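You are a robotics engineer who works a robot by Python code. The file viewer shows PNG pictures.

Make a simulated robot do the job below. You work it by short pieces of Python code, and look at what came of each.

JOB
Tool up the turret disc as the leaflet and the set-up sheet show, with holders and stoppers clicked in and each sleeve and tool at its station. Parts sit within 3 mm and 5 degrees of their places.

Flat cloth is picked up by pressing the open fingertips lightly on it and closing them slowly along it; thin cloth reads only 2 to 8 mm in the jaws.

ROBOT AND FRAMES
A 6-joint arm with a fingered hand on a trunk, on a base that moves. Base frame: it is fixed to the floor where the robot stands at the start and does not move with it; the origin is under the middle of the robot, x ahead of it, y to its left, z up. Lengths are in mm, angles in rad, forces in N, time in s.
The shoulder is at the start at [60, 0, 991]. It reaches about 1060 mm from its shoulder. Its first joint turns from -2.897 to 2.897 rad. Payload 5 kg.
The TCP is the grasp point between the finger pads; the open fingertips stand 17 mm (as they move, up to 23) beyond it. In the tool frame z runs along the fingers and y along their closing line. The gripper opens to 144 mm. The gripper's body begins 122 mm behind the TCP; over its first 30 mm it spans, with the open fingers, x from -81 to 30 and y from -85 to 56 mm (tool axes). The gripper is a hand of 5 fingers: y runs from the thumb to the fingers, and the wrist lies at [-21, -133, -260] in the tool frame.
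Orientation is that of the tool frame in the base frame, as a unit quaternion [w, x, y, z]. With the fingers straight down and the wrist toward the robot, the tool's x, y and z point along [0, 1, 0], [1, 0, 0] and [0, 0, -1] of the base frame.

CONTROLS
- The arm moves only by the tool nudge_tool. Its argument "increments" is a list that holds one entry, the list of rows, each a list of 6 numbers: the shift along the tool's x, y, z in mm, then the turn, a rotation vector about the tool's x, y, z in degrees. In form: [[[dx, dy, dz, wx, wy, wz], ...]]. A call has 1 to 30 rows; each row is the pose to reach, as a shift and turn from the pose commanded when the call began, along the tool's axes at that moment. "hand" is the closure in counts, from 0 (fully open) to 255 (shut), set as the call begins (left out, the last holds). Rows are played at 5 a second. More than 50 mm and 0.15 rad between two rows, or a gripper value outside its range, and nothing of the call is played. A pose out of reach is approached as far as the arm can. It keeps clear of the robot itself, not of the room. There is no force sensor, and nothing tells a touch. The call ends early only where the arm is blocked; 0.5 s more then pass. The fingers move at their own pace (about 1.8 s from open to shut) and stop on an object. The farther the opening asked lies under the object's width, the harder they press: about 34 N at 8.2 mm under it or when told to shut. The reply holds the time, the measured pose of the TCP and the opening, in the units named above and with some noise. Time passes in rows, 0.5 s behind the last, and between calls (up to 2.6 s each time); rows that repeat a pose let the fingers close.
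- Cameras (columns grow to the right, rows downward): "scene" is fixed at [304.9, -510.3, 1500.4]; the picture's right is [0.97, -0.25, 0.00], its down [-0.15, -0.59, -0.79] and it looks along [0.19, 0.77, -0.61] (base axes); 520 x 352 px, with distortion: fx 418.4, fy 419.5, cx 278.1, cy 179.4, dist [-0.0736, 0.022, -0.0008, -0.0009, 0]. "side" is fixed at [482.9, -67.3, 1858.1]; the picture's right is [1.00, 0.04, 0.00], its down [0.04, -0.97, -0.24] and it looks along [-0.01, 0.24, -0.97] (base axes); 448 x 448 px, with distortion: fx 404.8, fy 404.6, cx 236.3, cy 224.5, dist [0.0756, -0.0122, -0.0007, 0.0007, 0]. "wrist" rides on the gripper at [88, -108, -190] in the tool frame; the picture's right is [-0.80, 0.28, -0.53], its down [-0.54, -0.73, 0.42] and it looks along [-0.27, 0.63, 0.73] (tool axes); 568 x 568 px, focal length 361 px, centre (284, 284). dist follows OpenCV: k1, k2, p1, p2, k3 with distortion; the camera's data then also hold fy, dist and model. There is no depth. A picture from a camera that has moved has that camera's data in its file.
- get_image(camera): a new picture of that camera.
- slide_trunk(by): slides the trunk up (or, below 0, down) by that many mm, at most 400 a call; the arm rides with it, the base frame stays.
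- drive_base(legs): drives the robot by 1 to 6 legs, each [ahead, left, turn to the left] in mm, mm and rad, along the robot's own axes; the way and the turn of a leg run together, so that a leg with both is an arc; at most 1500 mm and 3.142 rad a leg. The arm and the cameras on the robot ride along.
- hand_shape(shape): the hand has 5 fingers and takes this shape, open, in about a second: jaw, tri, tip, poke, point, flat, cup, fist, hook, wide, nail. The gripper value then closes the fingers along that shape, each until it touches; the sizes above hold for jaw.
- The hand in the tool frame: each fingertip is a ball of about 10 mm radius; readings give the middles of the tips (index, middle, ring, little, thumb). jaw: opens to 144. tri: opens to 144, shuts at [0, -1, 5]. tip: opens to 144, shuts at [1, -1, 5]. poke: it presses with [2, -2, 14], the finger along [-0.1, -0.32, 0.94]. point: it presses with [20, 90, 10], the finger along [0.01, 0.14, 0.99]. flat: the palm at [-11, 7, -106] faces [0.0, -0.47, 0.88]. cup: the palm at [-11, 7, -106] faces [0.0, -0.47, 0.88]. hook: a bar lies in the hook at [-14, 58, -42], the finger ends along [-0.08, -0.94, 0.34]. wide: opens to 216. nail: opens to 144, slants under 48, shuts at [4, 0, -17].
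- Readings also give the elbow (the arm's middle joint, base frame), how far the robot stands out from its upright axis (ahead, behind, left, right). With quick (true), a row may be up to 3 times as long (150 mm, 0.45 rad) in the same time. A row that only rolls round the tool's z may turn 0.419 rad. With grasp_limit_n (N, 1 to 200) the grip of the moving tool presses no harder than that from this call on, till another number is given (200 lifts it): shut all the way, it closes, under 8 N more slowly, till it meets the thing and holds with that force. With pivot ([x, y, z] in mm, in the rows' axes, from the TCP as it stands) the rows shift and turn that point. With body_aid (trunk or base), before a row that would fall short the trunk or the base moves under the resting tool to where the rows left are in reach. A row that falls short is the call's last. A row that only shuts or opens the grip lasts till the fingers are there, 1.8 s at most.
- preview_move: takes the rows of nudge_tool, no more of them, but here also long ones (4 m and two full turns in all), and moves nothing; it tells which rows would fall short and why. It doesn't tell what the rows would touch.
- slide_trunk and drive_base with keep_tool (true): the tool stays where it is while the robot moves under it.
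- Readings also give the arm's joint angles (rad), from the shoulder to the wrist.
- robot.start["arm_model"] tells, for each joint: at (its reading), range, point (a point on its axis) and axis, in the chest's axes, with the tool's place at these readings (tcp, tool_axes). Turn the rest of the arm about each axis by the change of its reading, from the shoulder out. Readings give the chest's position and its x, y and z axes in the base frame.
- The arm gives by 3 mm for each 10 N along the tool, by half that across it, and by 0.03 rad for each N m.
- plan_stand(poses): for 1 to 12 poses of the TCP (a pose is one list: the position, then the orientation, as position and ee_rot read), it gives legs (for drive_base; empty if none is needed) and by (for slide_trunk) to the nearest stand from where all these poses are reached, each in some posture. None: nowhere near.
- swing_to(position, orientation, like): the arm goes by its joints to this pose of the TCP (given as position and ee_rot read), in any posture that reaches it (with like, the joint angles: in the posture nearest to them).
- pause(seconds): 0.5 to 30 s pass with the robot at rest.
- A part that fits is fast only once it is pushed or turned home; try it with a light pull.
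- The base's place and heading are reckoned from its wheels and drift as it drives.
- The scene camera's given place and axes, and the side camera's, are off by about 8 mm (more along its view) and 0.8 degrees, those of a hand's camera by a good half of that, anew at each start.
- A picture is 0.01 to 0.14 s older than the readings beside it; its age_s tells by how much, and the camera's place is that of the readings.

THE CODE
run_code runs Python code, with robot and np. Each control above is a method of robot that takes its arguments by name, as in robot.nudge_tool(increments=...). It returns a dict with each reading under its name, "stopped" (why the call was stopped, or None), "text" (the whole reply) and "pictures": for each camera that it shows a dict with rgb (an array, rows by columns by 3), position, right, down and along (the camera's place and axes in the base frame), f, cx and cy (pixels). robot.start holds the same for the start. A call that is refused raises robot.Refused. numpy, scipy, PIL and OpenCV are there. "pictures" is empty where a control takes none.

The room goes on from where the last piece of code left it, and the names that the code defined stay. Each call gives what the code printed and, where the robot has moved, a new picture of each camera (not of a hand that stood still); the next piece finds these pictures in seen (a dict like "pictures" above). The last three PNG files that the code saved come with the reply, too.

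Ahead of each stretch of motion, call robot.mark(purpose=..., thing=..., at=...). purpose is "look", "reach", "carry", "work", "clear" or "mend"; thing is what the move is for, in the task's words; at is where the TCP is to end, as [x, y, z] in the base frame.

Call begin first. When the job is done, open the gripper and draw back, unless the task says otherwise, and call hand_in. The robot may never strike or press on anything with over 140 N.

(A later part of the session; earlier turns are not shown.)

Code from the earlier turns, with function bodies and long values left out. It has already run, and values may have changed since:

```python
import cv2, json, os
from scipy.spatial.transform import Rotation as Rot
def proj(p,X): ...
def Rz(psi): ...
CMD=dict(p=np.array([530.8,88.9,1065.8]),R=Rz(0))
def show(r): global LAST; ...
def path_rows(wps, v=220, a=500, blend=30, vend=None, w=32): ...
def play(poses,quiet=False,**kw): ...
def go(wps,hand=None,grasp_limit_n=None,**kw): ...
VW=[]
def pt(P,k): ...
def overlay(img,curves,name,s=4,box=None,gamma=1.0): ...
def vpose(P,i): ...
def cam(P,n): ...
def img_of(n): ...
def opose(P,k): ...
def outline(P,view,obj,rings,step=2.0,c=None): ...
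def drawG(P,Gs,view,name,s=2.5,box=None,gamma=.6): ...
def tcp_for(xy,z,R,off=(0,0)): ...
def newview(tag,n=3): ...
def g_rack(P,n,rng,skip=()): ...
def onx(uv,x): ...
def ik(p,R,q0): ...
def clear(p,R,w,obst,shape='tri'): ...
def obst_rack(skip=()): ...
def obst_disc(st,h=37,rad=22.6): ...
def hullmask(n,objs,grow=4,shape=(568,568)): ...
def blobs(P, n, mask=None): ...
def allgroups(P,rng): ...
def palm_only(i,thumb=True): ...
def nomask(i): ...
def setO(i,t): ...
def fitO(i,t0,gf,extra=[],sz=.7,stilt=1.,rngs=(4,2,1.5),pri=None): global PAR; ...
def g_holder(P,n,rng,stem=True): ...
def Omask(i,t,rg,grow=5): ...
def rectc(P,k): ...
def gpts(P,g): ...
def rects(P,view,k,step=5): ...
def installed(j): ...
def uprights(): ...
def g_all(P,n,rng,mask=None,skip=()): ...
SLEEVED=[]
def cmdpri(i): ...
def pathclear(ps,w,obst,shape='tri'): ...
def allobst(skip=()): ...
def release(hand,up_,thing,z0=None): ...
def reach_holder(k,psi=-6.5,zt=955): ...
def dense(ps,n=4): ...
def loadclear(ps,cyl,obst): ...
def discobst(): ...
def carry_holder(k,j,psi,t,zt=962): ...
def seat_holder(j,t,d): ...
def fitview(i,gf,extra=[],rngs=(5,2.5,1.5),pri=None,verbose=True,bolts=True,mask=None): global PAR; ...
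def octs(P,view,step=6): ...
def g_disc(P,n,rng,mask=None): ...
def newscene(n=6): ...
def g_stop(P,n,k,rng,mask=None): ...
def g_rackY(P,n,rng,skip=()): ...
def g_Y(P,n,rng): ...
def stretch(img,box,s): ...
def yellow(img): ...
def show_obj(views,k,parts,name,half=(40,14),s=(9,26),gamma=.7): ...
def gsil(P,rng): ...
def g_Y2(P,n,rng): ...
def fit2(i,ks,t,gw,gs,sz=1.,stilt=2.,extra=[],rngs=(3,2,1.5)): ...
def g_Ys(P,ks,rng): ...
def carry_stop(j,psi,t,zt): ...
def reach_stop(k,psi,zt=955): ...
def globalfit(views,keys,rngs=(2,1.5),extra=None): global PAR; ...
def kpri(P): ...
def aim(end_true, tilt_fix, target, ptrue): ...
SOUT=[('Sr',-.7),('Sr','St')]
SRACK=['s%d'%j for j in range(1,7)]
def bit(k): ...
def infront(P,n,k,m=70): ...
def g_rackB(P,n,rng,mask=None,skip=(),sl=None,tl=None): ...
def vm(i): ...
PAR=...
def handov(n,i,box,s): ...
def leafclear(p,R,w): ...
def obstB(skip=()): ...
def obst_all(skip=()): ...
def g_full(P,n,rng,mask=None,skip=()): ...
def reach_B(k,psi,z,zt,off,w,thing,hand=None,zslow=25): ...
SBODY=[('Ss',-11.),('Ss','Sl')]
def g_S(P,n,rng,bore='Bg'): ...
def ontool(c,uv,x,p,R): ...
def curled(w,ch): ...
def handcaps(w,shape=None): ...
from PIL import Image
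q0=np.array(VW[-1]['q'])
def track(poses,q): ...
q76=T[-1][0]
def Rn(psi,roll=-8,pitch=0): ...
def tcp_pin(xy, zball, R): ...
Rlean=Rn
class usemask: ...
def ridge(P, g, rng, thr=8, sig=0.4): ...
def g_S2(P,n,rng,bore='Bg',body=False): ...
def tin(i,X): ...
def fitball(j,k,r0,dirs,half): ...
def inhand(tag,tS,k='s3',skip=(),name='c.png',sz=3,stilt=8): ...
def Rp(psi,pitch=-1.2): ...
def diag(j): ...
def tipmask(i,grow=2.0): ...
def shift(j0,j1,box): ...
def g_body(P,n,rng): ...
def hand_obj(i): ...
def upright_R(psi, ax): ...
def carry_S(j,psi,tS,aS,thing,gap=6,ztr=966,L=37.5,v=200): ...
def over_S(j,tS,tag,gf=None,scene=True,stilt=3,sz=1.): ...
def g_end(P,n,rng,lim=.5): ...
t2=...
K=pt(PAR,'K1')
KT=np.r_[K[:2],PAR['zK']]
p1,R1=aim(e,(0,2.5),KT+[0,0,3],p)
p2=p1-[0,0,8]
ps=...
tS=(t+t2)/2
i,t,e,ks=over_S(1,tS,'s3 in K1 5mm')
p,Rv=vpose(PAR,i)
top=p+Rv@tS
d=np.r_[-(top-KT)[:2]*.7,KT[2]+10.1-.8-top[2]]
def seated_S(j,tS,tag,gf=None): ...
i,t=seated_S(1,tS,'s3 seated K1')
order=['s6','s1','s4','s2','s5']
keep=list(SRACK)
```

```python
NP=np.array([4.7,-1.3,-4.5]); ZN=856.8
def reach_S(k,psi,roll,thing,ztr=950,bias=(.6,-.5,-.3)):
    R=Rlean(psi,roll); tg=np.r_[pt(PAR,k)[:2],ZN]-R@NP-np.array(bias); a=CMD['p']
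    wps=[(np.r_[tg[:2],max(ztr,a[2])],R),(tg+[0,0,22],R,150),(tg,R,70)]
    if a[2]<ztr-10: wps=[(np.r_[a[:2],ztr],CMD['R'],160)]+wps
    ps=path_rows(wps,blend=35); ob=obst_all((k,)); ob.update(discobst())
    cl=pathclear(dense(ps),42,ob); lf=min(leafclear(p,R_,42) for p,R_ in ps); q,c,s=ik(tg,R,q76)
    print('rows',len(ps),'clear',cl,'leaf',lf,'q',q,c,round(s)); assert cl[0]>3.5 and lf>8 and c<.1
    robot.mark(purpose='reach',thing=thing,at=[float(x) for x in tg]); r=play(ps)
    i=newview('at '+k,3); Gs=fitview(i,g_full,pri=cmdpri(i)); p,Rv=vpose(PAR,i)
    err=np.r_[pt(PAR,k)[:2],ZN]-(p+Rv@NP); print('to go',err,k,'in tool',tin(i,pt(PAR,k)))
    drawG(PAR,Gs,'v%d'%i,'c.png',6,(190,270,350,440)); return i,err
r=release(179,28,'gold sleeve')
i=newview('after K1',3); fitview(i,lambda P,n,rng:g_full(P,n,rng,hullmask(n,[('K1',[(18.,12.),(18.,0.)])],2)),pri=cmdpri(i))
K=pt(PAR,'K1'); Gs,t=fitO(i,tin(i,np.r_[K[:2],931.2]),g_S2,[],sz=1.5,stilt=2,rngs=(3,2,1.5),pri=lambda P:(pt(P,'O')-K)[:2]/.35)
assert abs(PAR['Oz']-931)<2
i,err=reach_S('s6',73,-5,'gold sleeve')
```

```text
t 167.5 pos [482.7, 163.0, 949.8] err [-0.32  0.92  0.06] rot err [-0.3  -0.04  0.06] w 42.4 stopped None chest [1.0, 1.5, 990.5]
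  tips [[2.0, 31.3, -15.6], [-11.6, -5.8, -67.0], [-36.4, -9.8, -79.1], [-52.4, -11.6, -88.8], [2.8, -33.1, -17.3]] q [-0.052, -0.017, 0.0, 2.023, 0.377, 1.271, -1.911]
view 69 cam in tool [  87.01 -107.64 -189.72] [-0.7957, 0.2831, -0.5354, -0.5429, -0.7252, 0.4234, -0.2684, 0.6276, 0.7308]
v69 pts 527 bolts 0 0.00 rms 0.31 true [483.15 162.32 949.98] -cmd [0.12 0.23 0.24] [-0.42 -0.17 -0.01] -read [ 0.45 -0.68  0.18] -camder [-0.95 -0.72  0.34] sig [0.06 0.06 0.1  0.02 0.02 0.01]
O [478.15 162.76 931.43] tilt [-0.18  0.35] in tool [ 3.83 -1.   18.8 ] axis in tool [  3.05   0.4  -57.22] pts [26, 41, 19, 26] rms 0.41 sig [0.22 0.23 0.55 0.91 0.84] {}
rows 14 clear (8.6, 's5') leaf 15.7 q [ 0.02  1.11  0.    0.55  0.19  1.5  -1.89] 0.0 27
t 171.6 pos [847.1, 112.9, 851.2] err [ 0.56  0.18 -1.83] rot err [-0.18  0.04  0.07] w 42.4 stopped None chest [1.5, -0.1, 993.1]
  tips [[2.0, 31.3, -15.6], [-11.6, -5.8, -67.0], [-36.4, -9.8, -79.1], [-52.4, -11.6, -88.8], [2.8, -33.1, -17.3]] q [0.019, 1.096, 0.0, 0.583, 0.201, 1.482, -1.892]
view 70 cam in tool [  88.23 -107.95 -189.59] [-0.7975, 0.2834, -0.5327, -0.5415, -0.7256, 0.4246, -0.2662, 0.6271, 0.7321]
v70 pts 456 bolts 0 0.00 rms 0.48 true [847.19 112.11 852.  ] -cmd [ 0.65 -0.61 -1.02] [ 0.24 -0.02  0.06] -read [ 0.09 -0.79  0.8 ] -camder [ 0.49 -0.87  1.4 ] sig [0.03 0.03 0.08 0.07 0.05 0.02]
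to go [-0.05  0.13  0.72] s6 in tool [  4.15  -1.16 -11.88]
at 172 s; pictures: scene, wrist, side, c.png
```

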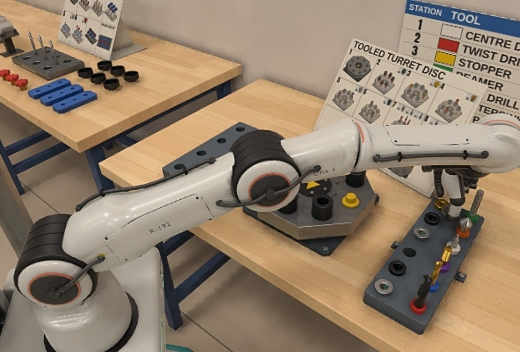

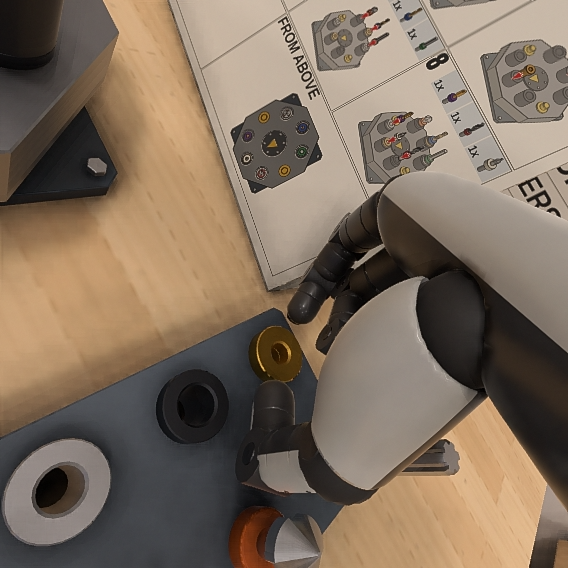

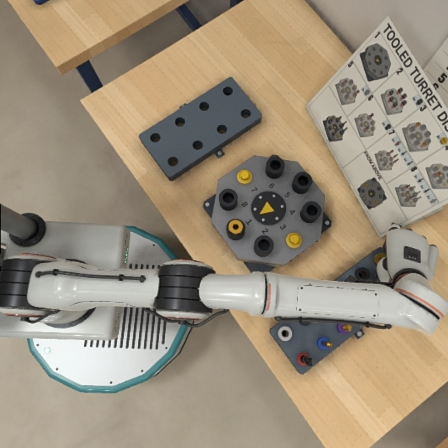

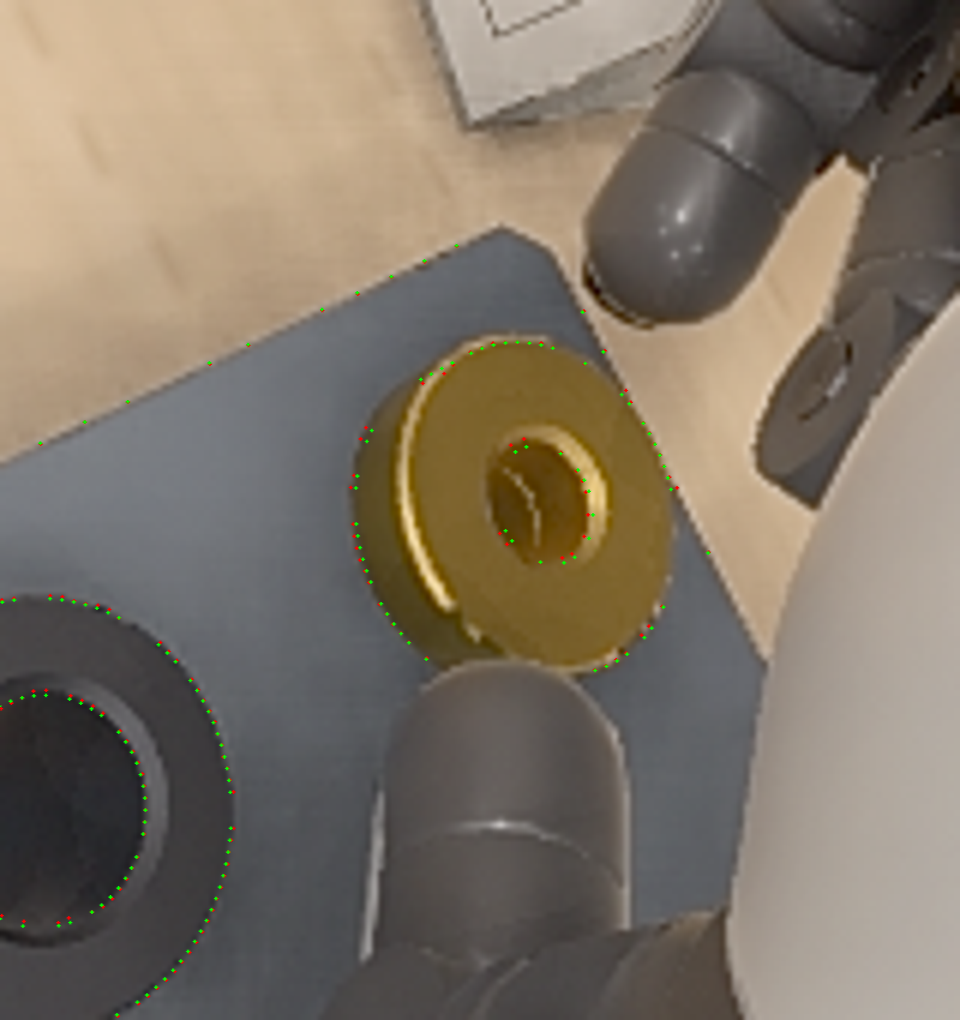

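```python
def pinch_S(k,err,thing,j):
    R=CMD['R']; p0=CMD['p']+err*[1,1,.8]
    r=play([(p0,R)]*5,hand=255); assert 20<r['gripper_width']<30
    i=newview(k+' pinched',2); fitview(i,g_full,pri=cmdpri(i)); t=tin(i,pt(PAR,k)); print('in tool',t); assert t[2]<-9
    return i,t
def lift_S(k,t,thing,j,gf=None):
    R=CMD['R']; p0=CMD['p'].copy(); K=pt(PAR,'K%d'%j)
    robot.mark(purpose='carry',thing=thing,at=[float(x) for x in np.r_[K[:2],931.2]-R@np.array([5.7,-1,-7.8])])
    r=play([(p0+[.4*min(1,d/14),0,d],R) for d in (3,8,14,21,28,33)])
    tS=t+[1.3,0,2.2]; i=newview(k+' lifted',4); m=Omask(i,tS,SOUT+SBODY)
    fitview(i,lambda P,n,rng:g_full(P,n,rng,m,(k,)),pri=cmdpri(i),mask=m); gf=gf or g_S2
    Gs,t=fitO(i,tS,lambda P,n,rng:gf(P,n,rng)+(g_body(P,n,rng) if rng<2.5 else []),[],sz=1.2,stilt=3,rngs=(4,3,2,1.5)); n='v%d'%i; c=cam(PAR,n)
    Image.fromarray(np.hstack([overlay(img_of(n),[(proj(c,gpts(PAR,g)),(0,255,0)) for g in Gs]+[(g['uv'],(255,0,0)) for g in Gs],None,7,(212,300,322,410),.55),overlay(img_of(n),[],None,7,(212,300,322,410),.55)])).save('c.png')
    return i,t
i,t=pinch_S('s6',err,'gold sleeve',5)
i,t=lift_S('s6',t,'gold sleeve',5)
```

```text
t 174.1 pos [847.7, 111.4, 853.9] err [ 1.21 -1.44  0.3 ] rot err [-0.08 -0.09  0.07] w 23.7 stopped None chest [1.2, -0.2, 993.2]
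  tips [[3.9, 19.4, -15.9], [-12.3, -4.8, -74.6], [-35.5, -8.6, -85.1], [-51.0, -11.1, -92.3], [3.3, -25.8, -16.7]] q [0.019, 1.098, 0.0, 0.574, 0.195, 1.489, -1.89]
view 71 cam in tool [  88.13 -105.75 -191.11] [-0.7977, 0.2841, -0.532, -0.5413, -0.7263, 0.4237, -0.2659, 0.626, 0.7331]
v71 pts 395 bolts 0 0.00 rms 0.49 true [847.33 112.08 854.94] -cmd [ 0.84 -0.76  1.34] [ 0.13 -0.07  0.05] -read [-0.37  0.68  1.04] -camder [-0.44 -1.26  0.32] sig [0.04 0.04 0.1  0.08 0.06 0.02]
in tool [ 4.53 -1.2  -8.97]
Traceback (most recent call last):
  File "code119", line 16, in <module>
    i,t=pinch_S('s6',err,'gold sleeve',5)
        ~~~~~~~^^^^^^^^^^^^^^^^^^^^^^^^^^
  File "code119", line 5, in pinch_S
    i=newview(k+' pinched',2); fitview(i,g_full,pri=cmdpri(i)); t=tin(i,pt(PAR,k)); print('in tool',t); assert t[2]<-9
                                                                                                               ^^^^^^^
AssertionError
at 174 s; pictures: scene, wrist, side
```

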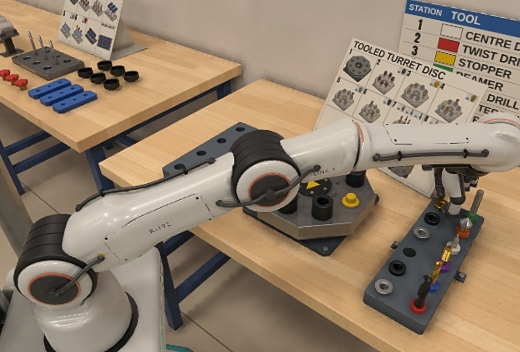

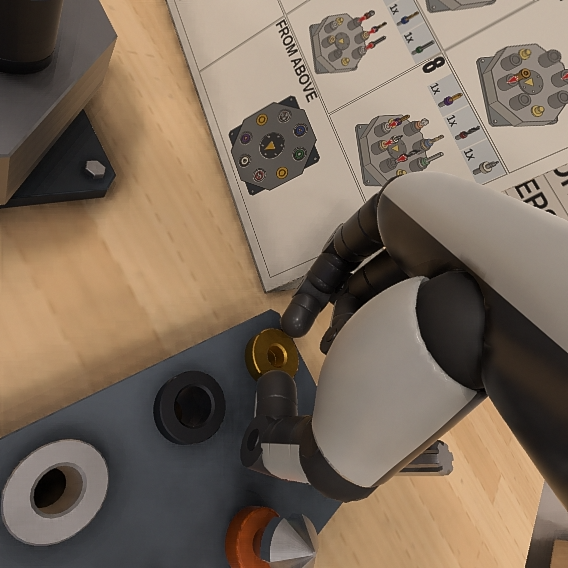

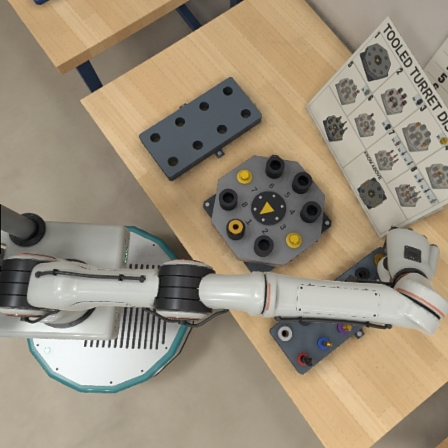

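```python
i=len(VW)-1; t=tin(i,pt(PAR,'s6'))
i,t=lift_S('s6',t-[.3,0,1.],'gold sleeve',5)
```

```text
t 176.5 pos [847.5, 112.5, 885.9] err [ 0.61 -0.34 -0.7 ] rot err [-0.18  0.04  0.07] w 21.3 stopped None chest [1.6, -0.1, 993.1]
  tips [[5.1, 20.3, -14.7], [-12.1, -3.2, -81.7], [-34.5, -5.8, -91.2], [-52.1, -8.0, -99.4], [3.1, -26.1, -16.8]] q [0.019, 1.101, 0.0, 0.489, 0.148, 1.574, -1.874]
view 72 cam in tool [  88.01 -106.85 -189.98] [-0.7969, 0.2835, -0.5334, -0.5415, -0.7266, 0.4228, -0.2677, 0.6258, 0.7326]
v72 pts 420 bolts 0 0.00 rms 0.40 true [847.   112.4  886.32] -cmd [ 0.11 -0.45 -0.28] [-0.03 -0.08  0.11] -read [-0.5  -0.1   0.42] -camder [-0.84 -0.76  0.62] sig [0.03 0.04 0.11 0.06 0.05 0.02]
O [838.26 112.67 895.11] tilt [-4.55 -0.84] in tool [ 7.63 -2.28 -9.5 ] axis in tool [ -2.94   4.1  -57.08] pts [30, 38, 21, 23, 19] rms 0.34 sig [0.44 0.33 0.69 0.43 0.33] {}
at 177 s; pictures: scene, wrist, side, c.png
```

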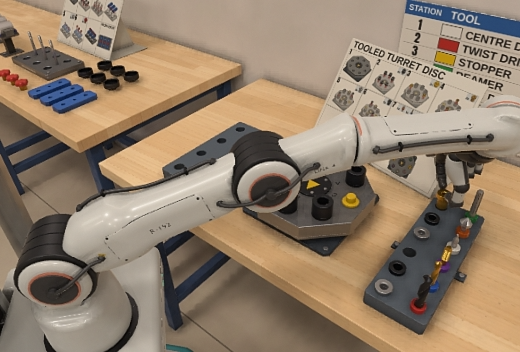

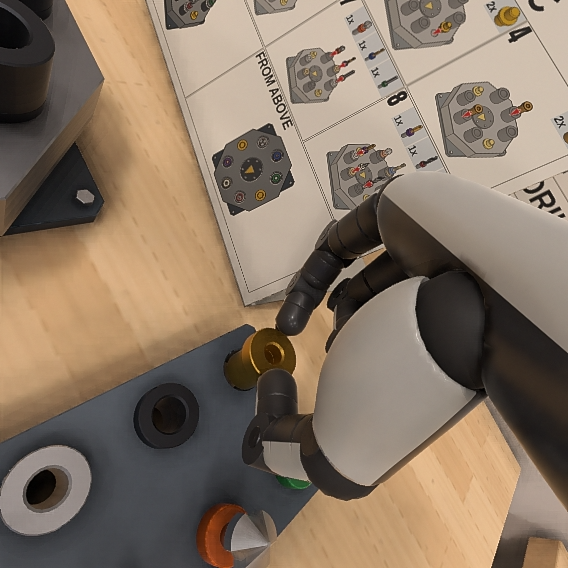

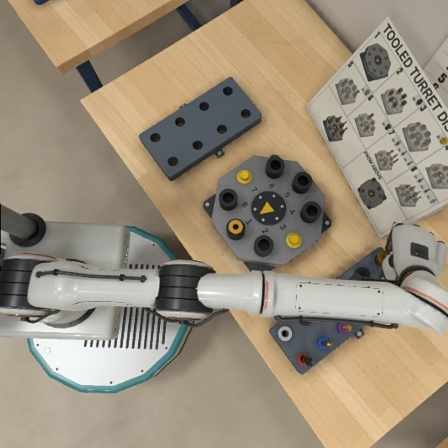

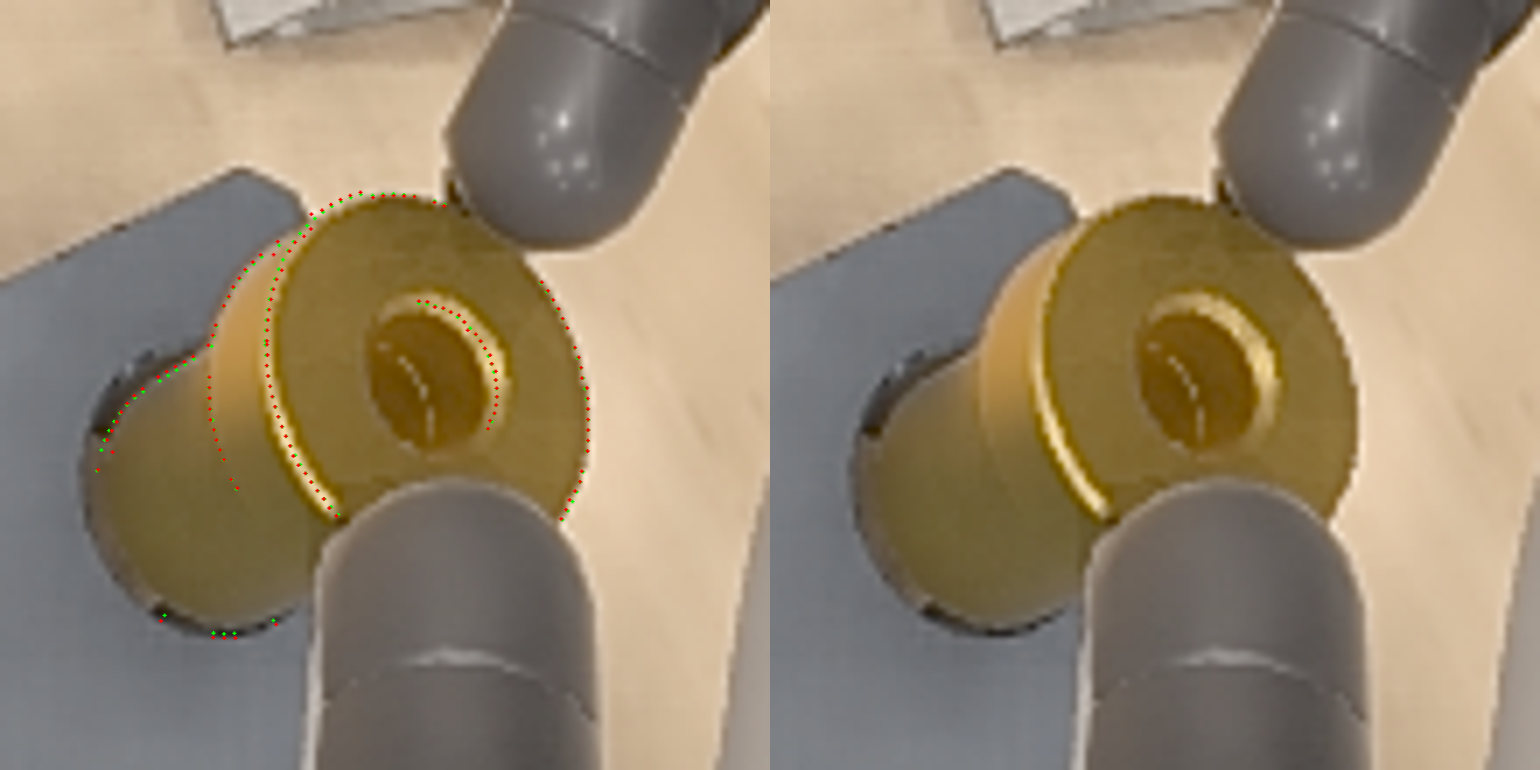

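```python
tS,aS=hand_obj(i); i0=i
r=robot.pause(seconds=0.7); show(r)
i=newview('s6 wait',4)
def drift(a_,b_): print('drift px: bore',shift(a_,b_,(262,340,290,364)),'index',shift(a_,b_,(282,302,302,332)),'thumb',shift(a_,b_,(262,380,292,402)))
drift(i0,i)
```

```text
t 177.2 pos [847.6, 112.5, 886.2] err [ 0.71 -0.34 -0.4 ] rot err [-0.18  0.04  0.07] w 20.5 stopped None chest [1.6, -0.1, 993.1]
  tips [[8.5, 21.3, -14.0], [-12.1, -3.2, -81.7], [-35.9, -6.5, -91.3], [-51.4, -8.4, -100.3], [1.7, -25.8, -16.9]] q [0.019, 1.101, 0.0, 0.487, 0.148, 1.574, -1.874]
view 73 cam in tool [  88.08 -106.98 -189.88] [-0.7968, 0.2834, -0.5337, -0.5416, -0.7266, 0.4228, -0.2679, 0.6259, 0.7324]
drift px: bore [-0.84 -0.18] index [-0.32 -0.38] thumb [0.38 0.26]
at 177 s; pictures: scene, wrist, side
```

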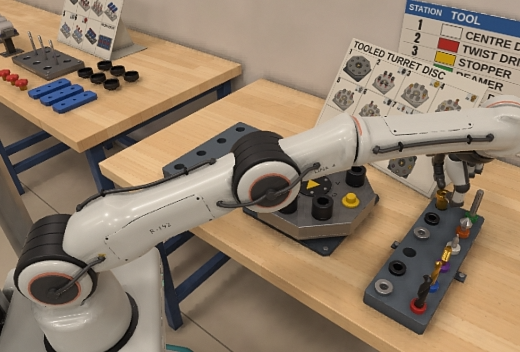

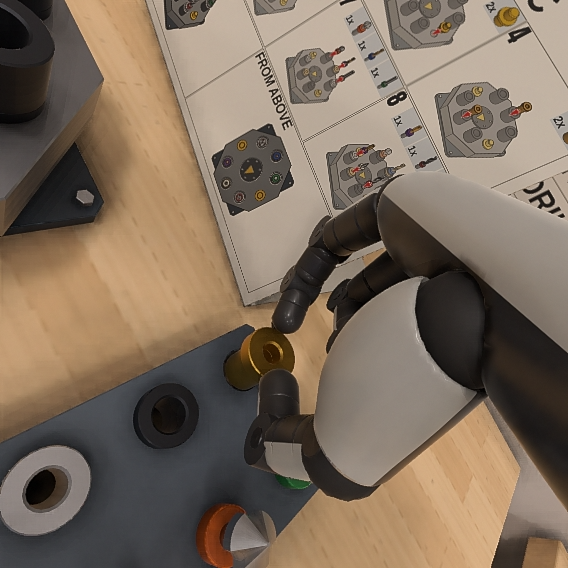

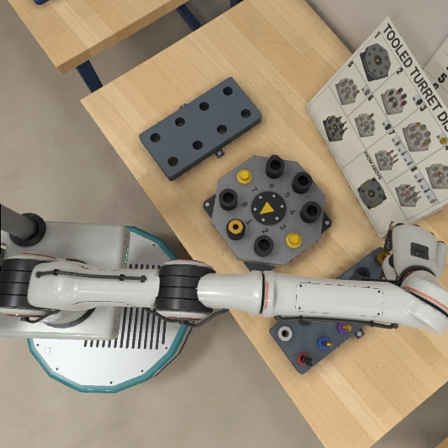

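```python
m=Omask(i,tS,SOUT+SBODY); fitview(i,lambda P,n,rng:g_full(P,n,rng,m,('s6',)),pri=cmdpri(i),mask=m)
ks=newscene(6)
Gs,t=fitO(i,tS+[0,.7,1.],lambda P,n,rng:g_S2(P,n,rng)+(g_body(P,n,rng)+g_body(P,ks,rng) if rng<2.5 else []),[],sz=.8,stilt=4,rngs=(4,3,2,1.5)); n='v%d'%i; c=cam(PAR,n)
co,Ro=opose(PAR,'O'); e=co+Ro[:,2]*PAR['Sl']; print('end',e,'hole',pt(PAR,'s6')[:2],853.0)
cs=cam(PAR,ks); u=proj(cs,e+[0,0,15])[0].astype(int)
Image.fromarray(np.hstack([overlay(img_of(n),[(proj(c,gpts(PAR,g)),(0,255,0)) for g in Gs if g['view']==n],None,7,(212,290,322,410),.55),cv2.resize(overlay(img_of(ks),[(proj(cs,gpts(PAR,outline(PAR,ks,'O',rg,1))),(0,255,0)) for rg in (SOUT,SBODY)],None,20,(u[0]-20,u[1]-20,u[0]+20,u[1]+20),.6),(840,840))])).save('c.png')
```

```text
v73 pts 417 bolts 0 0.00 rms 0.40 true [847.07 112.4  886.69] -cmd [ 0.19 -0.44  0.08] [ 0.01 -0.13  0.09] -read [-0.53 -0.1   0.49] -camder [-0.82 -0.66  0.74] sig [0.03 0.04 0.11 0.06 0.05 0.02]
O [836.72 112.5  896.48] tilt [-5.9  -0.11] in tool [  9.02  -2.91 -10.64] axis in tool [ -3.27   5.65 -56.93] pts [32, 41, 21, 25, 38, 12] rms 0.34 sig [0.32 0.24 0.52 0.29 0.26] {}
end [836.8  108.64 859.08] hole [841.91 112.46] 853.0
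at 177 s; pictures: c.png
```

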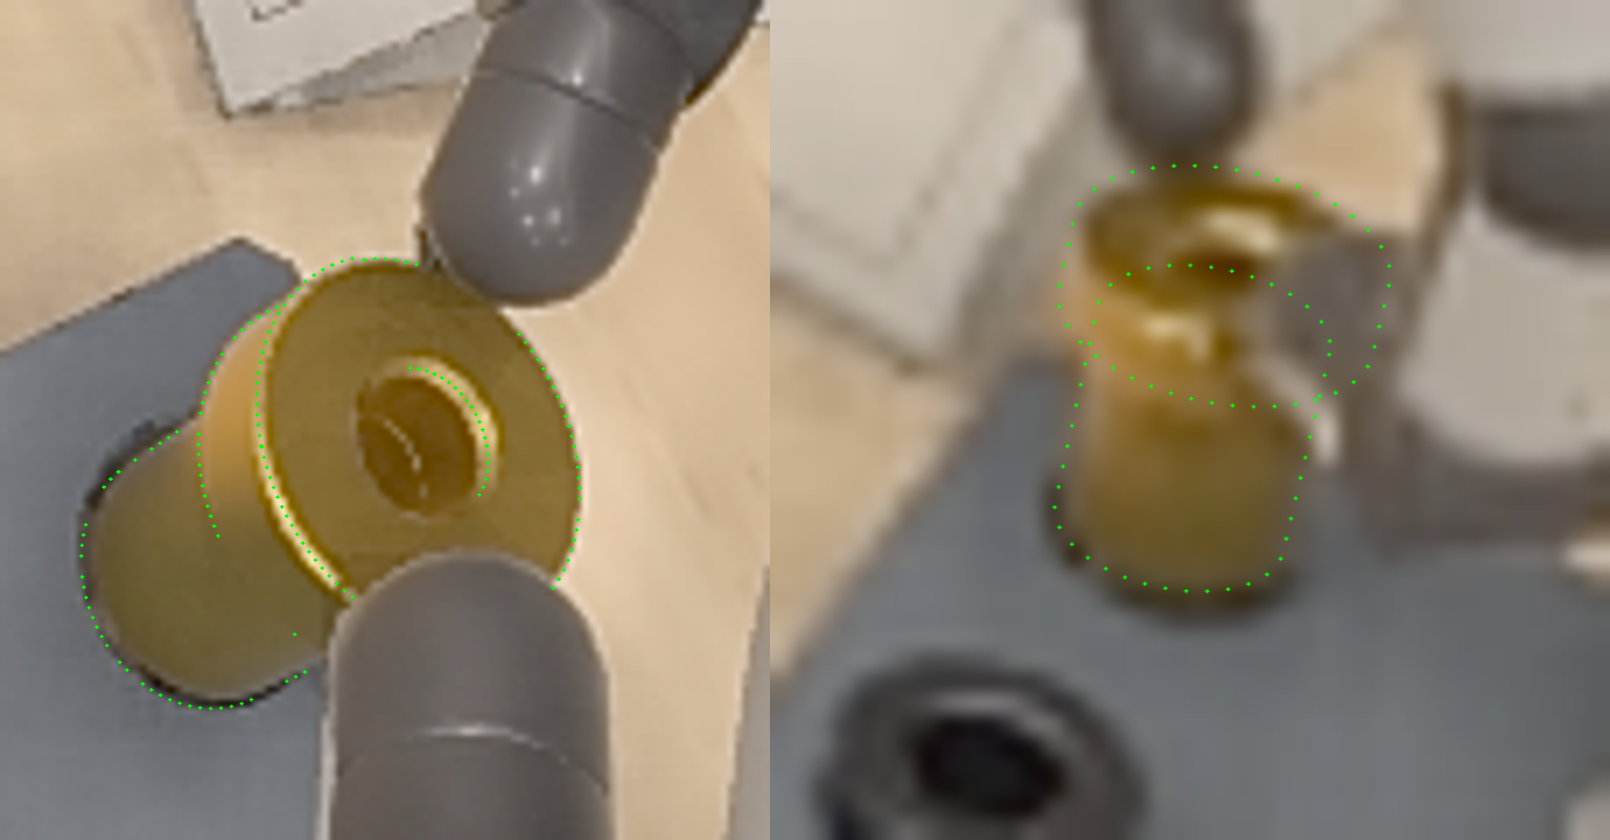

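```python
R=CMD['R']; p0=CMD['p'].copy(); i0=i
robot.mark(purpose='mend',thing='gold sleeve',at=[float(x) for x in p0+[1.5,1.9,0]])
r=play([(p0+[.8,1,0],R),(p0+[1.5,1.9,0],R)],grasp_limit_n=18)
i=newview('s6 eased',4); drift(i0,i)
Image.fromarray(np.hstack([overlay(img_of('v%d'%j),[],None,6,(212,280,322,420),.55) for j in (i0-1,i0,i)])).save('c.png')
```

```text
t 178.1 pos [848.9, 114.3, 886.4] err [ 0.51 -0.44 -0.2 ] rot err [-0.06  0.03  0.07] w 21.1 stopped None chest [1.6, -0.1, 993.1]
  tips [[3.8, 20.3, -15.1], [-11.8, -2.8, -83.5], [-35.9, -5.8, -93.1], [-52.5, -8.1, -99.3], [4.9, -24.8, -17.1]] q [0.017, 1.121, 0.0, 0.454, 0.141, 1.588, -1.869]
view 74 cam in tool [  88.38 -106.44 -188.98] [-0.7956, 0.2834, -0.5354, -0.5424, -0.7268, 0.4214, -0.2697, 0.6257, 0.7319]
drift px: bore [ 0.82 -0.08] index [ 1.78 -1.28] thumb [-1.75  0.52]
at 178 s; pictures: scene, wrist, side, c.png
```

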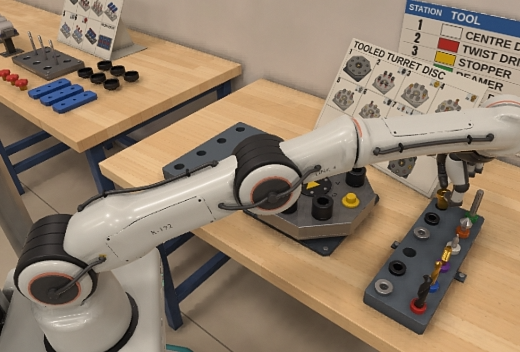

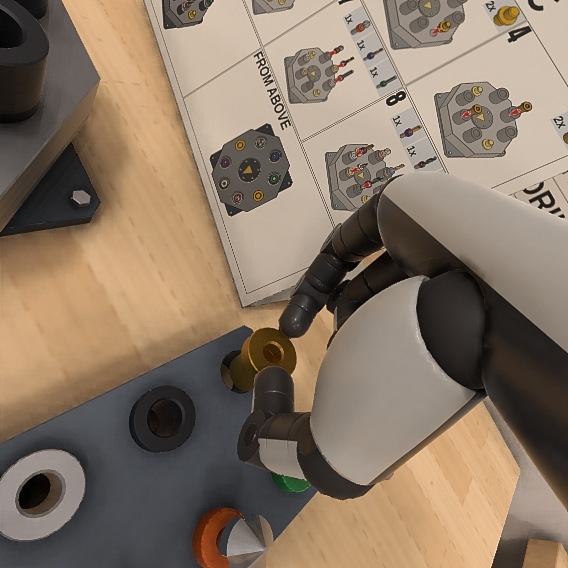

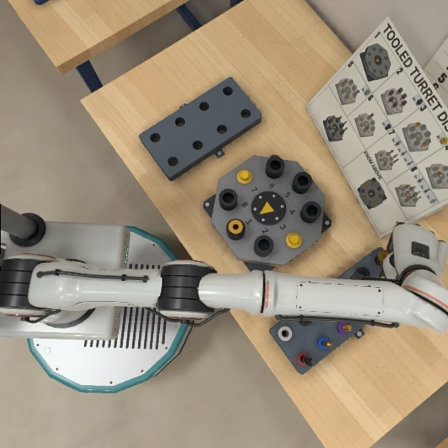

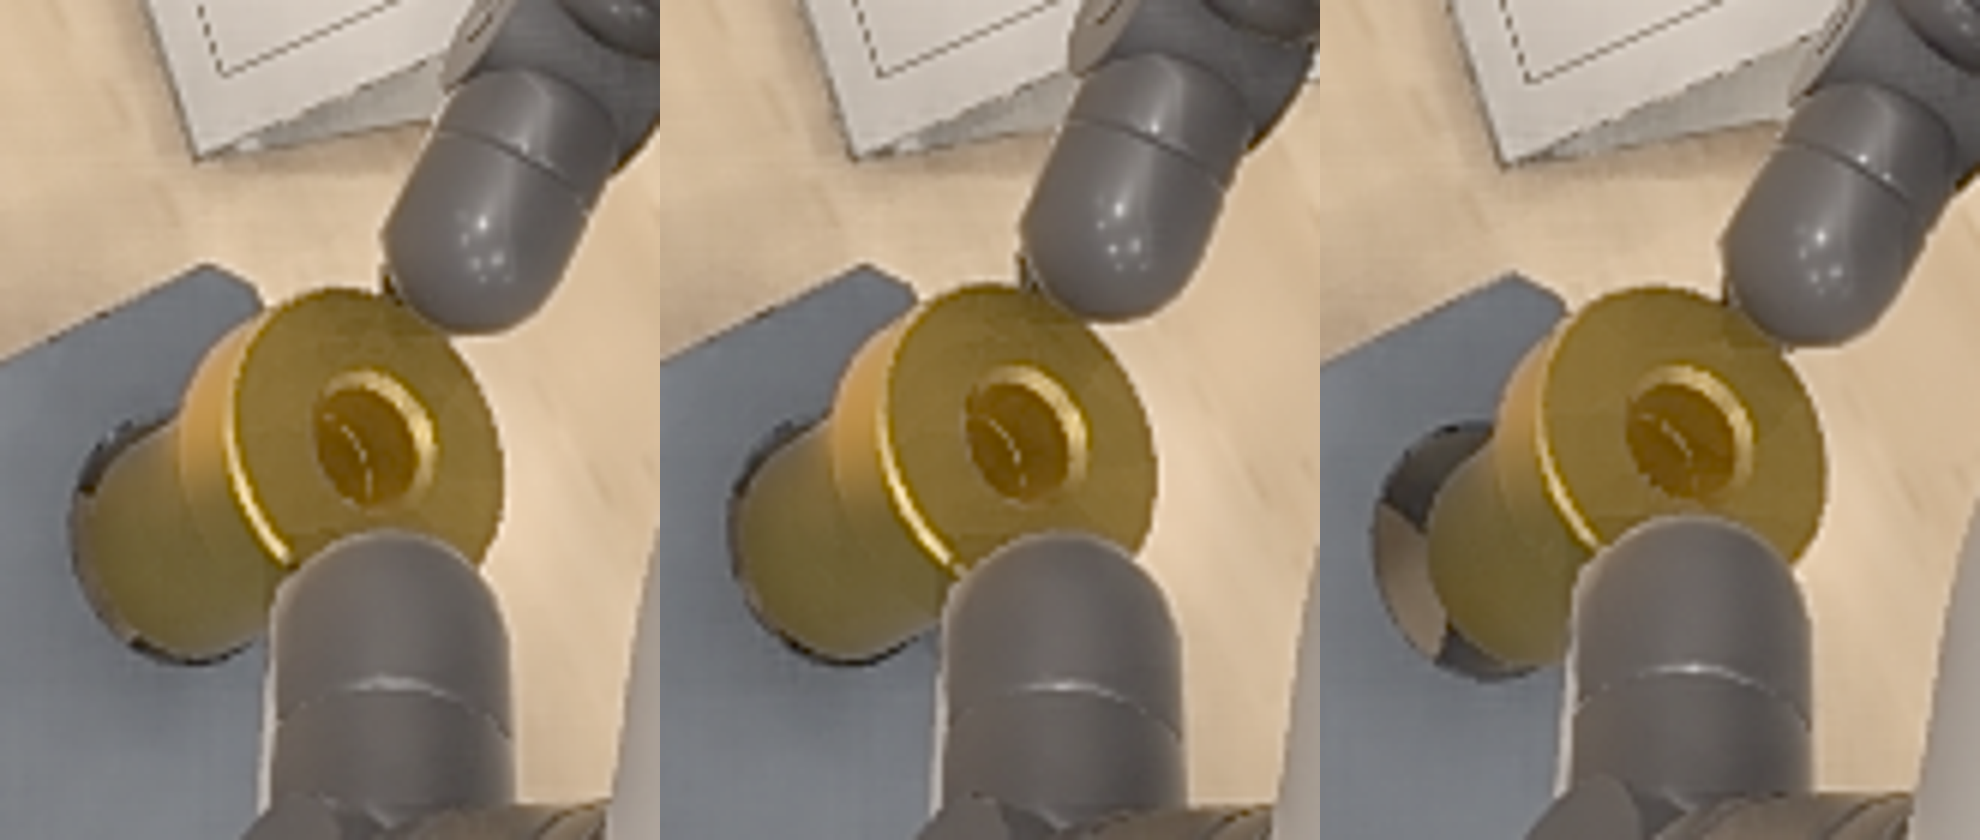

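```python
m=Omask(i,tS,SOUT+SBODY,8); fitview(i,lambda P,n,rng:g_full(P,n,rng,m,('s6',)),pri=cmdpri(i),mask=m)
ks=newscene(6)
def fitS(i,t0,ks=None,gf=None,sz=.8,stilt=10,body=True,name='c.png',end=False):
    gf=gf or g_S2
    f=lambda P,n,rng:gf(P,n,rng)+((g_body(P,n,rng*1.6 if rng>2.2 else rng)+((g_end(P,ks,rng) if end else g_body(P,ks,rng)) if ks and rng<2.2 else [])) if body and rng<2.9 else [])
    Gs,t=fitO(i,t0,f,[],sz=sz,stilt=stilt,rngs=(4,3,3,2.5,2,1.5)); n='v%d'%i; c=cam(PAR,n)
    co,Ro=opose(PAR,'O'); e=co+Ro[:,2]*PAR['Sl']; print('end',e)
    ims=[overlay(img_of(n),[(proj(c,gpts(PAR,g)),(0,255,0)) for g in Gs if g['view']==n]+[(g['uv'],(255,0,0)) for g in Gs if g['view']==n],None,7,(200,300,320,420),.55)]
    if ks:
        cs=cam(PAR,ks); u=proj(cs,e+[0,0,15])[0].astype(int)
        ims.append(cv2.resize(overlay(img_of(ks),[(proj(cs,gpts(PAR,outline(PAR,ks,'O',rg,1))),(0,255,0)) for rg in (SOUT,SBODY)],None,20,(u[0]-20,u[1]-20,u[0]+20,u[1]+20),.6),(840,840)))
    Image.fromarray(np.hstack(ims)).save(name); return t,e
t,e=fitS(i,np.array([6.8,-1,-8.]),ks); print(pt(PAR,'s6'))
```

```text
v74 pts 418 bolts 0 0.00 rms 0.39 true [848.84 114.11 886.64] -cmd [ 0.45 -0.64  0.03] [-0.04 -0.18  0.08] -read [-0.06 -0.19  0.24] -camder [-0.7  -1.15  1.19] sig [0.03 0.04 0.11 0.06 0.05 0.02]
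O [840.7  115.71 893.66] tilt [-5.99 -5.91] in tool [ 7.58 -0.83 -7.75] axis in tool [  2.22   4.01 -57.12] pts [31, 36, 21, 18, 30, 17] rms 0.38 sig [0.3  0.24 0.47 0.37 0.26] {}
end [844.57 111.79 856.47]
[841.91 112.46 863.48]
at 178 s; pictures: c.png
```

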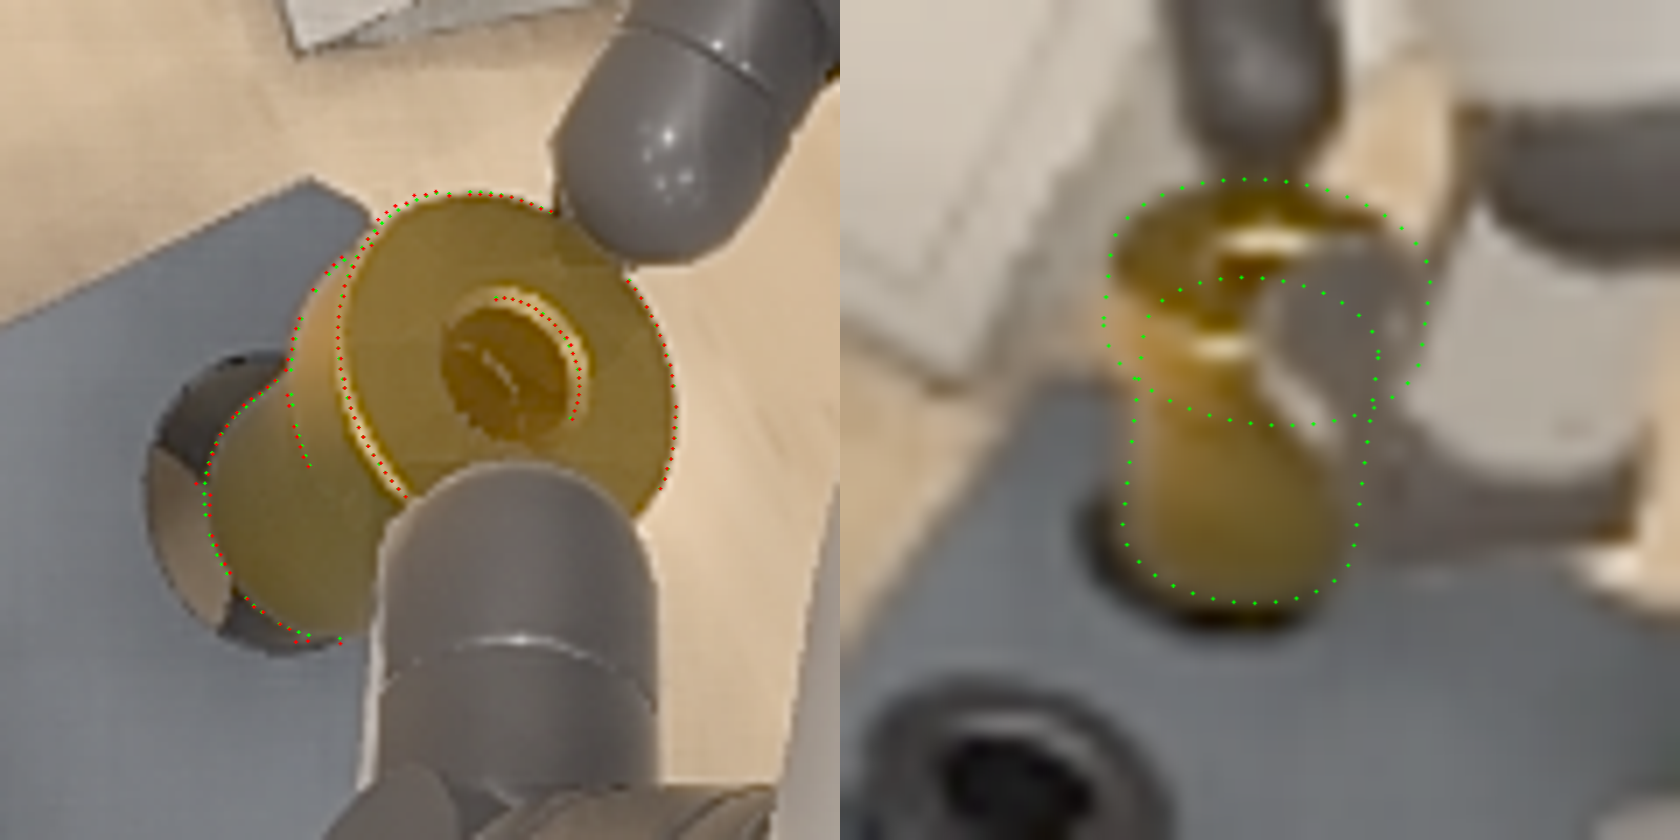

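```python
tS,aS=hand_obj(i); R=CMD['R']; p0=CMD['p'].copy(); i0=i
r=play([(p0+[-1.2,.3,0],R),(p0+[-2.3,.6,0],R)])
i=newview('s6 eased 2',4); drift(i0,i); print('flange edge',shift(i0,i,(246,335,256,360)))
m=Omask(i,tS,SOUT+SBODY,8); fitview(i,lambda P,n,rng:g_full(P,n,rng,m,('s6',)),pri=cmdpri(i),mask=m)
Image.fromarray(np.hstack([overlay(img_of('v%d'%j),[],None,7,(212,280,322,420),.55) for j in (i0,i)])).save('c.png')
```

```text
t 179.0 pos [846.7, 114.5, 886.2] err [ 0.61 -0.84 -0.4 ] rot err [-0.18  0.04  0.07] w 21.1 stopped None chest [1.5, -0.1, 993.1]
  tips [[2.6, 20.3, -14.7], [-11.8, -2.8, -83.5], [-35.9, -5.8, -93.1], [-52.5, -8.1, -99.3], [4.9, -24.8, -17.1]] q [0.017, 1.093, 0.0, 0.506, 0.154, 1.562, -1.873]
view 75 cam in tool [  88.58 -107.12 -189.72] [-0.796, 0.2819, -0.5357, -0.5415, -0.7271, 0.422, -0.2705, 0.626, 0.7314]
drift px: bore [0.09 0.02] index [0.72 0.35] thumb [0.01 0.02]
flange edge [0.18 0.01]
v75 pts 392 bolts 0 0.00 rms 0.44 true [846.19 114.19 886.64] -cmd [ 0.1  -1.16  0.04] [-0.12 -0.23  0.04] -read [-0.51 -0.31  0.44] -camder [-0.85 -0.72  0.56] sig [0.03 0.05 0.12 0.07 0.05 0.02]
at 179 s; pictures: scene, wrist, side, c.png
```

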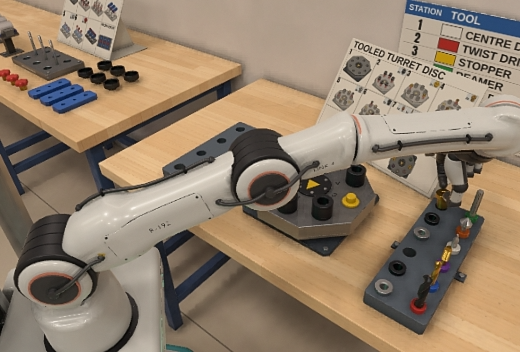

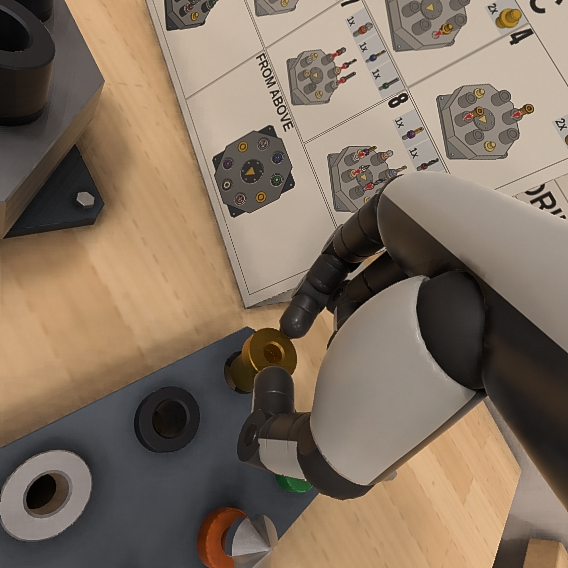

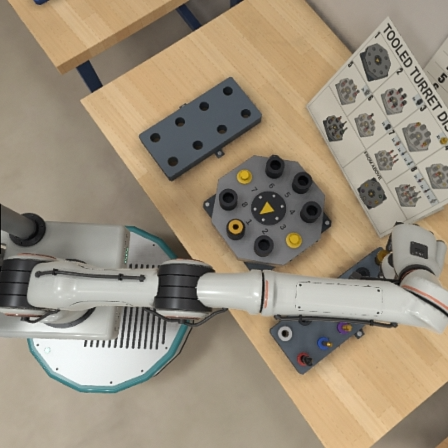

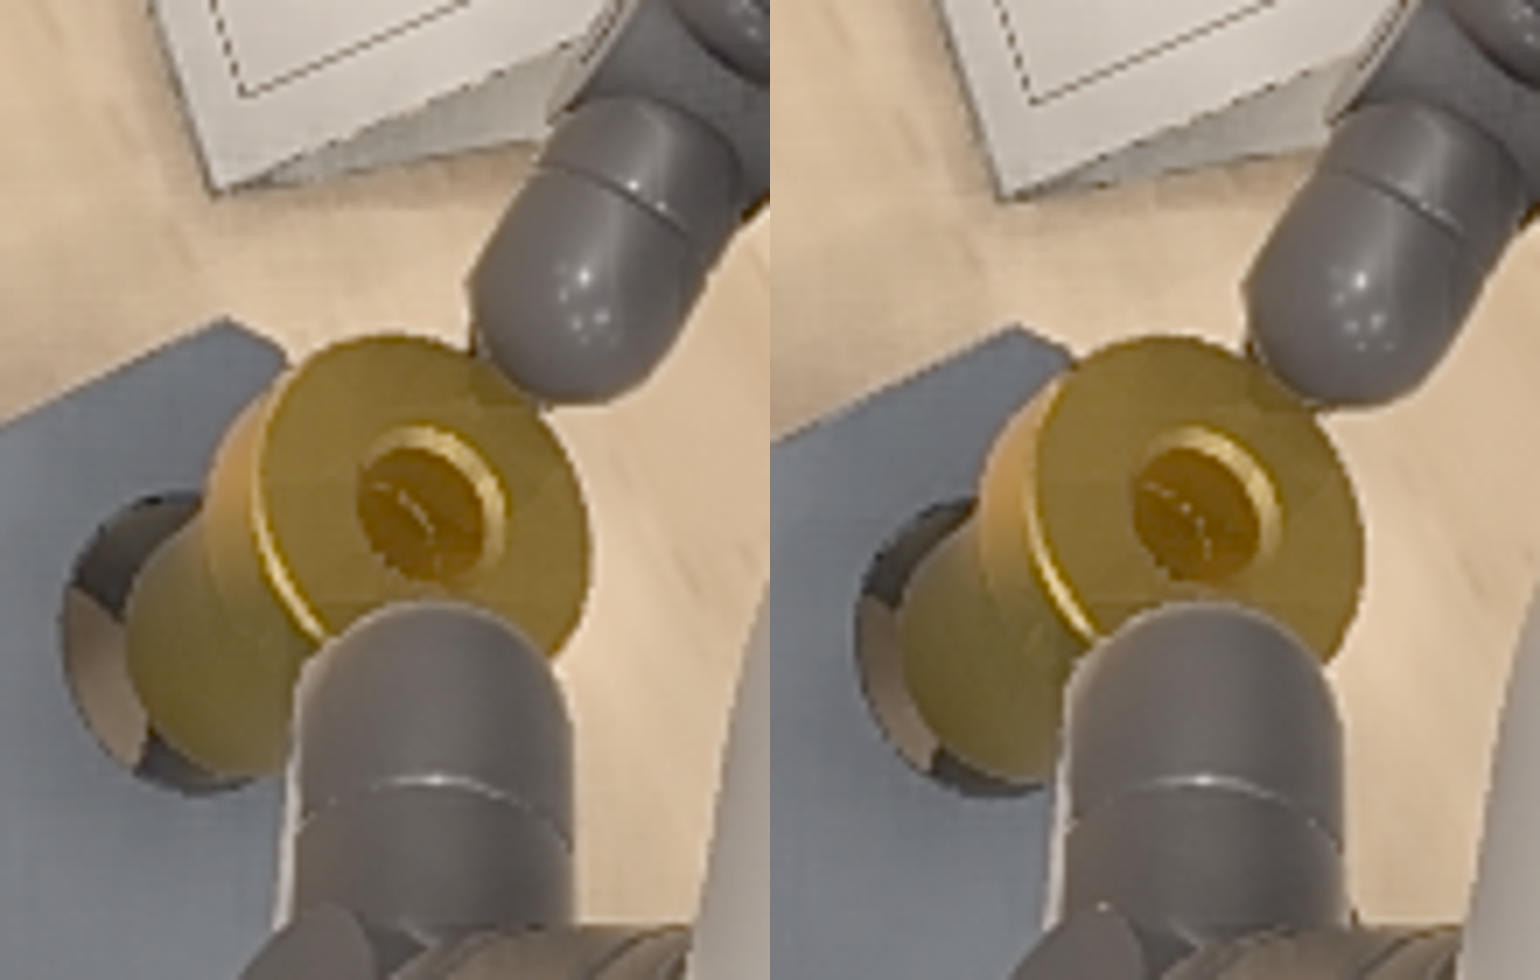

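```python
SRACK.remove('s6')
def Rmix(A,B,f): return Rot.from_rotvec(f*Rot.from_matrix(B@A.T).as_rotvec()).as_matrix()@A
def ikcheck(ps):
    q=np.array(LAST['joint angles']); worst=(1e9,None); dq=0
    for p,R in ps:
        q2,c,s=ik(p,R,q); dq=max(dq,np.abs(q2-q).max()); q=q2
        if c>.1: s=-c
        if s<worst[0]: worst=(round(float(s),1),np.round(q,2).tolist())
    return worst,round(float(dq),2)
def carry_S(j,psi,tS,aS,thing,gap=6,ztr=968,L=37.6,v=190,first=None,go_=True):
    R=upright_R(psi,aS); K=pt(PAR,'K%d'%j); top=np.r_[K[:2],PAR['zK']+gap+L]; tg=top-R@tS-[.7,0,0]
    a=CMD['p']; R0=CMD['R']
    w0=first(a,R0,R) if first else [(np.r_[a[:2],ztr],R0,130)]
    ps=path_rows(w0+[(np.r_[tg[:2],ztr],R),(tg,R,70)],v=v,a=380,blend=40)
    ob=obst_all(); ob.update(discobst()); ob={k:x for k,x in ob.items() if not k.startswith('st')or True}
    ends=[(p+R_@(tS-aS*L),R_) for p,R_ in ps]
    lc=min((round(float(np.hypot(max(np.hypot(e[0]-x,e[1]-y)-r_-13,0),max(e[2]-zt,0))),1),nm) for (e0,_),(e1,_) in zip(ends[:-1],ends[1:]) for e in np.linspace(e0,e1,8) for nm,(x,y,r_,zt) in ob.items())
    hc=pathclear(dense(ps),26,ob); ic=ikcheck(ps); lf=min(leafclear(p,R_,26) for p,R_ in ps)
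    print('rows',len(ps),'load',lc,'hand',hc,'leaf',lf,'ik',ic); assert lc[0]>3 and hc[0]>3 and ic[0][0]>10 and lf>8
    if not go_: return ps
    robot.mark(purpose='carry',thing=thing,at=[float(x) for x in tg-[0,0,gap+L-11]])
    return play(ps)
r=carry_S(5,70,tS,aS,'gold sleeve',first=lambda a,R0,R:[(a+[-5,0,24],R0,90),(np.array([765,150,968.]),Rmix(R0,R,.4))])
def over_S(j,tS,tag,gf=None,sz=.8,end=True):
    i=newview(tag,4); m=Omask(i,tS,SOUT+SBODY,7)
    fitview(i,lambda P,n,rng:g_full(P,n,rng,m),pri=cmdpri(i),mask=m); ks=newscene(6)
    t,e=fitS(i,tS,ks,gf,sz=sz,stilt=5,end=end); K=pt(PAR,'K%d'%j); print('end - K',e-np.r_[K[:2],PAR['zK']])
    return i,t,e,ks
i,t,e,ks=over_S(5,tS,'s6 over K5')
```

```text
rows 11 load (5.3, 'st5') hand (24.1, 't5b') leaf 41.3 ik ((19.6, [0.02, 1.11, 0.0, 0.45, 0.13, 1.6, -1.87]), 0.22)
t 181.7 pos [644.4, 289.0, 954.2] err [-0.18  0.41 -1.58] rot err [-0.19  0.15  0.18] w 21.1 stopped None chest [1.0, 1.3, 992.7]
  tips [[2.6, 20.3, -14.7], [-11.8, -2.8, -83.5], [-35.9, -5.8, -93.1], [-52.5, -8.1, -99.3], [3.8, -25.2, -17.0]] q [-0.237, 0.408, 0.0, 1.494, 0.438, 1.138, -1.634]
view 76 cam in tool [  88.12 -107.19 -190.13] [-0.797, 0.2831, -0.5335, -0.5414, -0.7265, 0.4233, -0.2678, 0.6262, 0.7323]
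v76 pts 571 bolts 4 0.24 rms 0.31 true [644.3  289.15 953.84] -cmd [-0.29  0.56 -1.94] [-0.19  0.01  0.17] -read [-0.1   0.15 -0.36] -camder [-0.27 -0.3  -0.39] sig [0.08 0.04 0.1  0.04 0.06 0.02]
O [637.71 290.01 961.95] tilt [-1.02 -1.73] in tool [ 6.79 -0.89 -7.93] axis in tool [  4.13   4.19 -57.  ] pts [30, 36, 21, 32, 30, 15] rms 0.32 sig [0.23 0.23 0.4  0.37 0.26] {}
end [638.84 289.34 924.37]
end - K [ 0.87 -0.45  4.23]
at 182 s; pictures: scene, wrist, side, c.png
```

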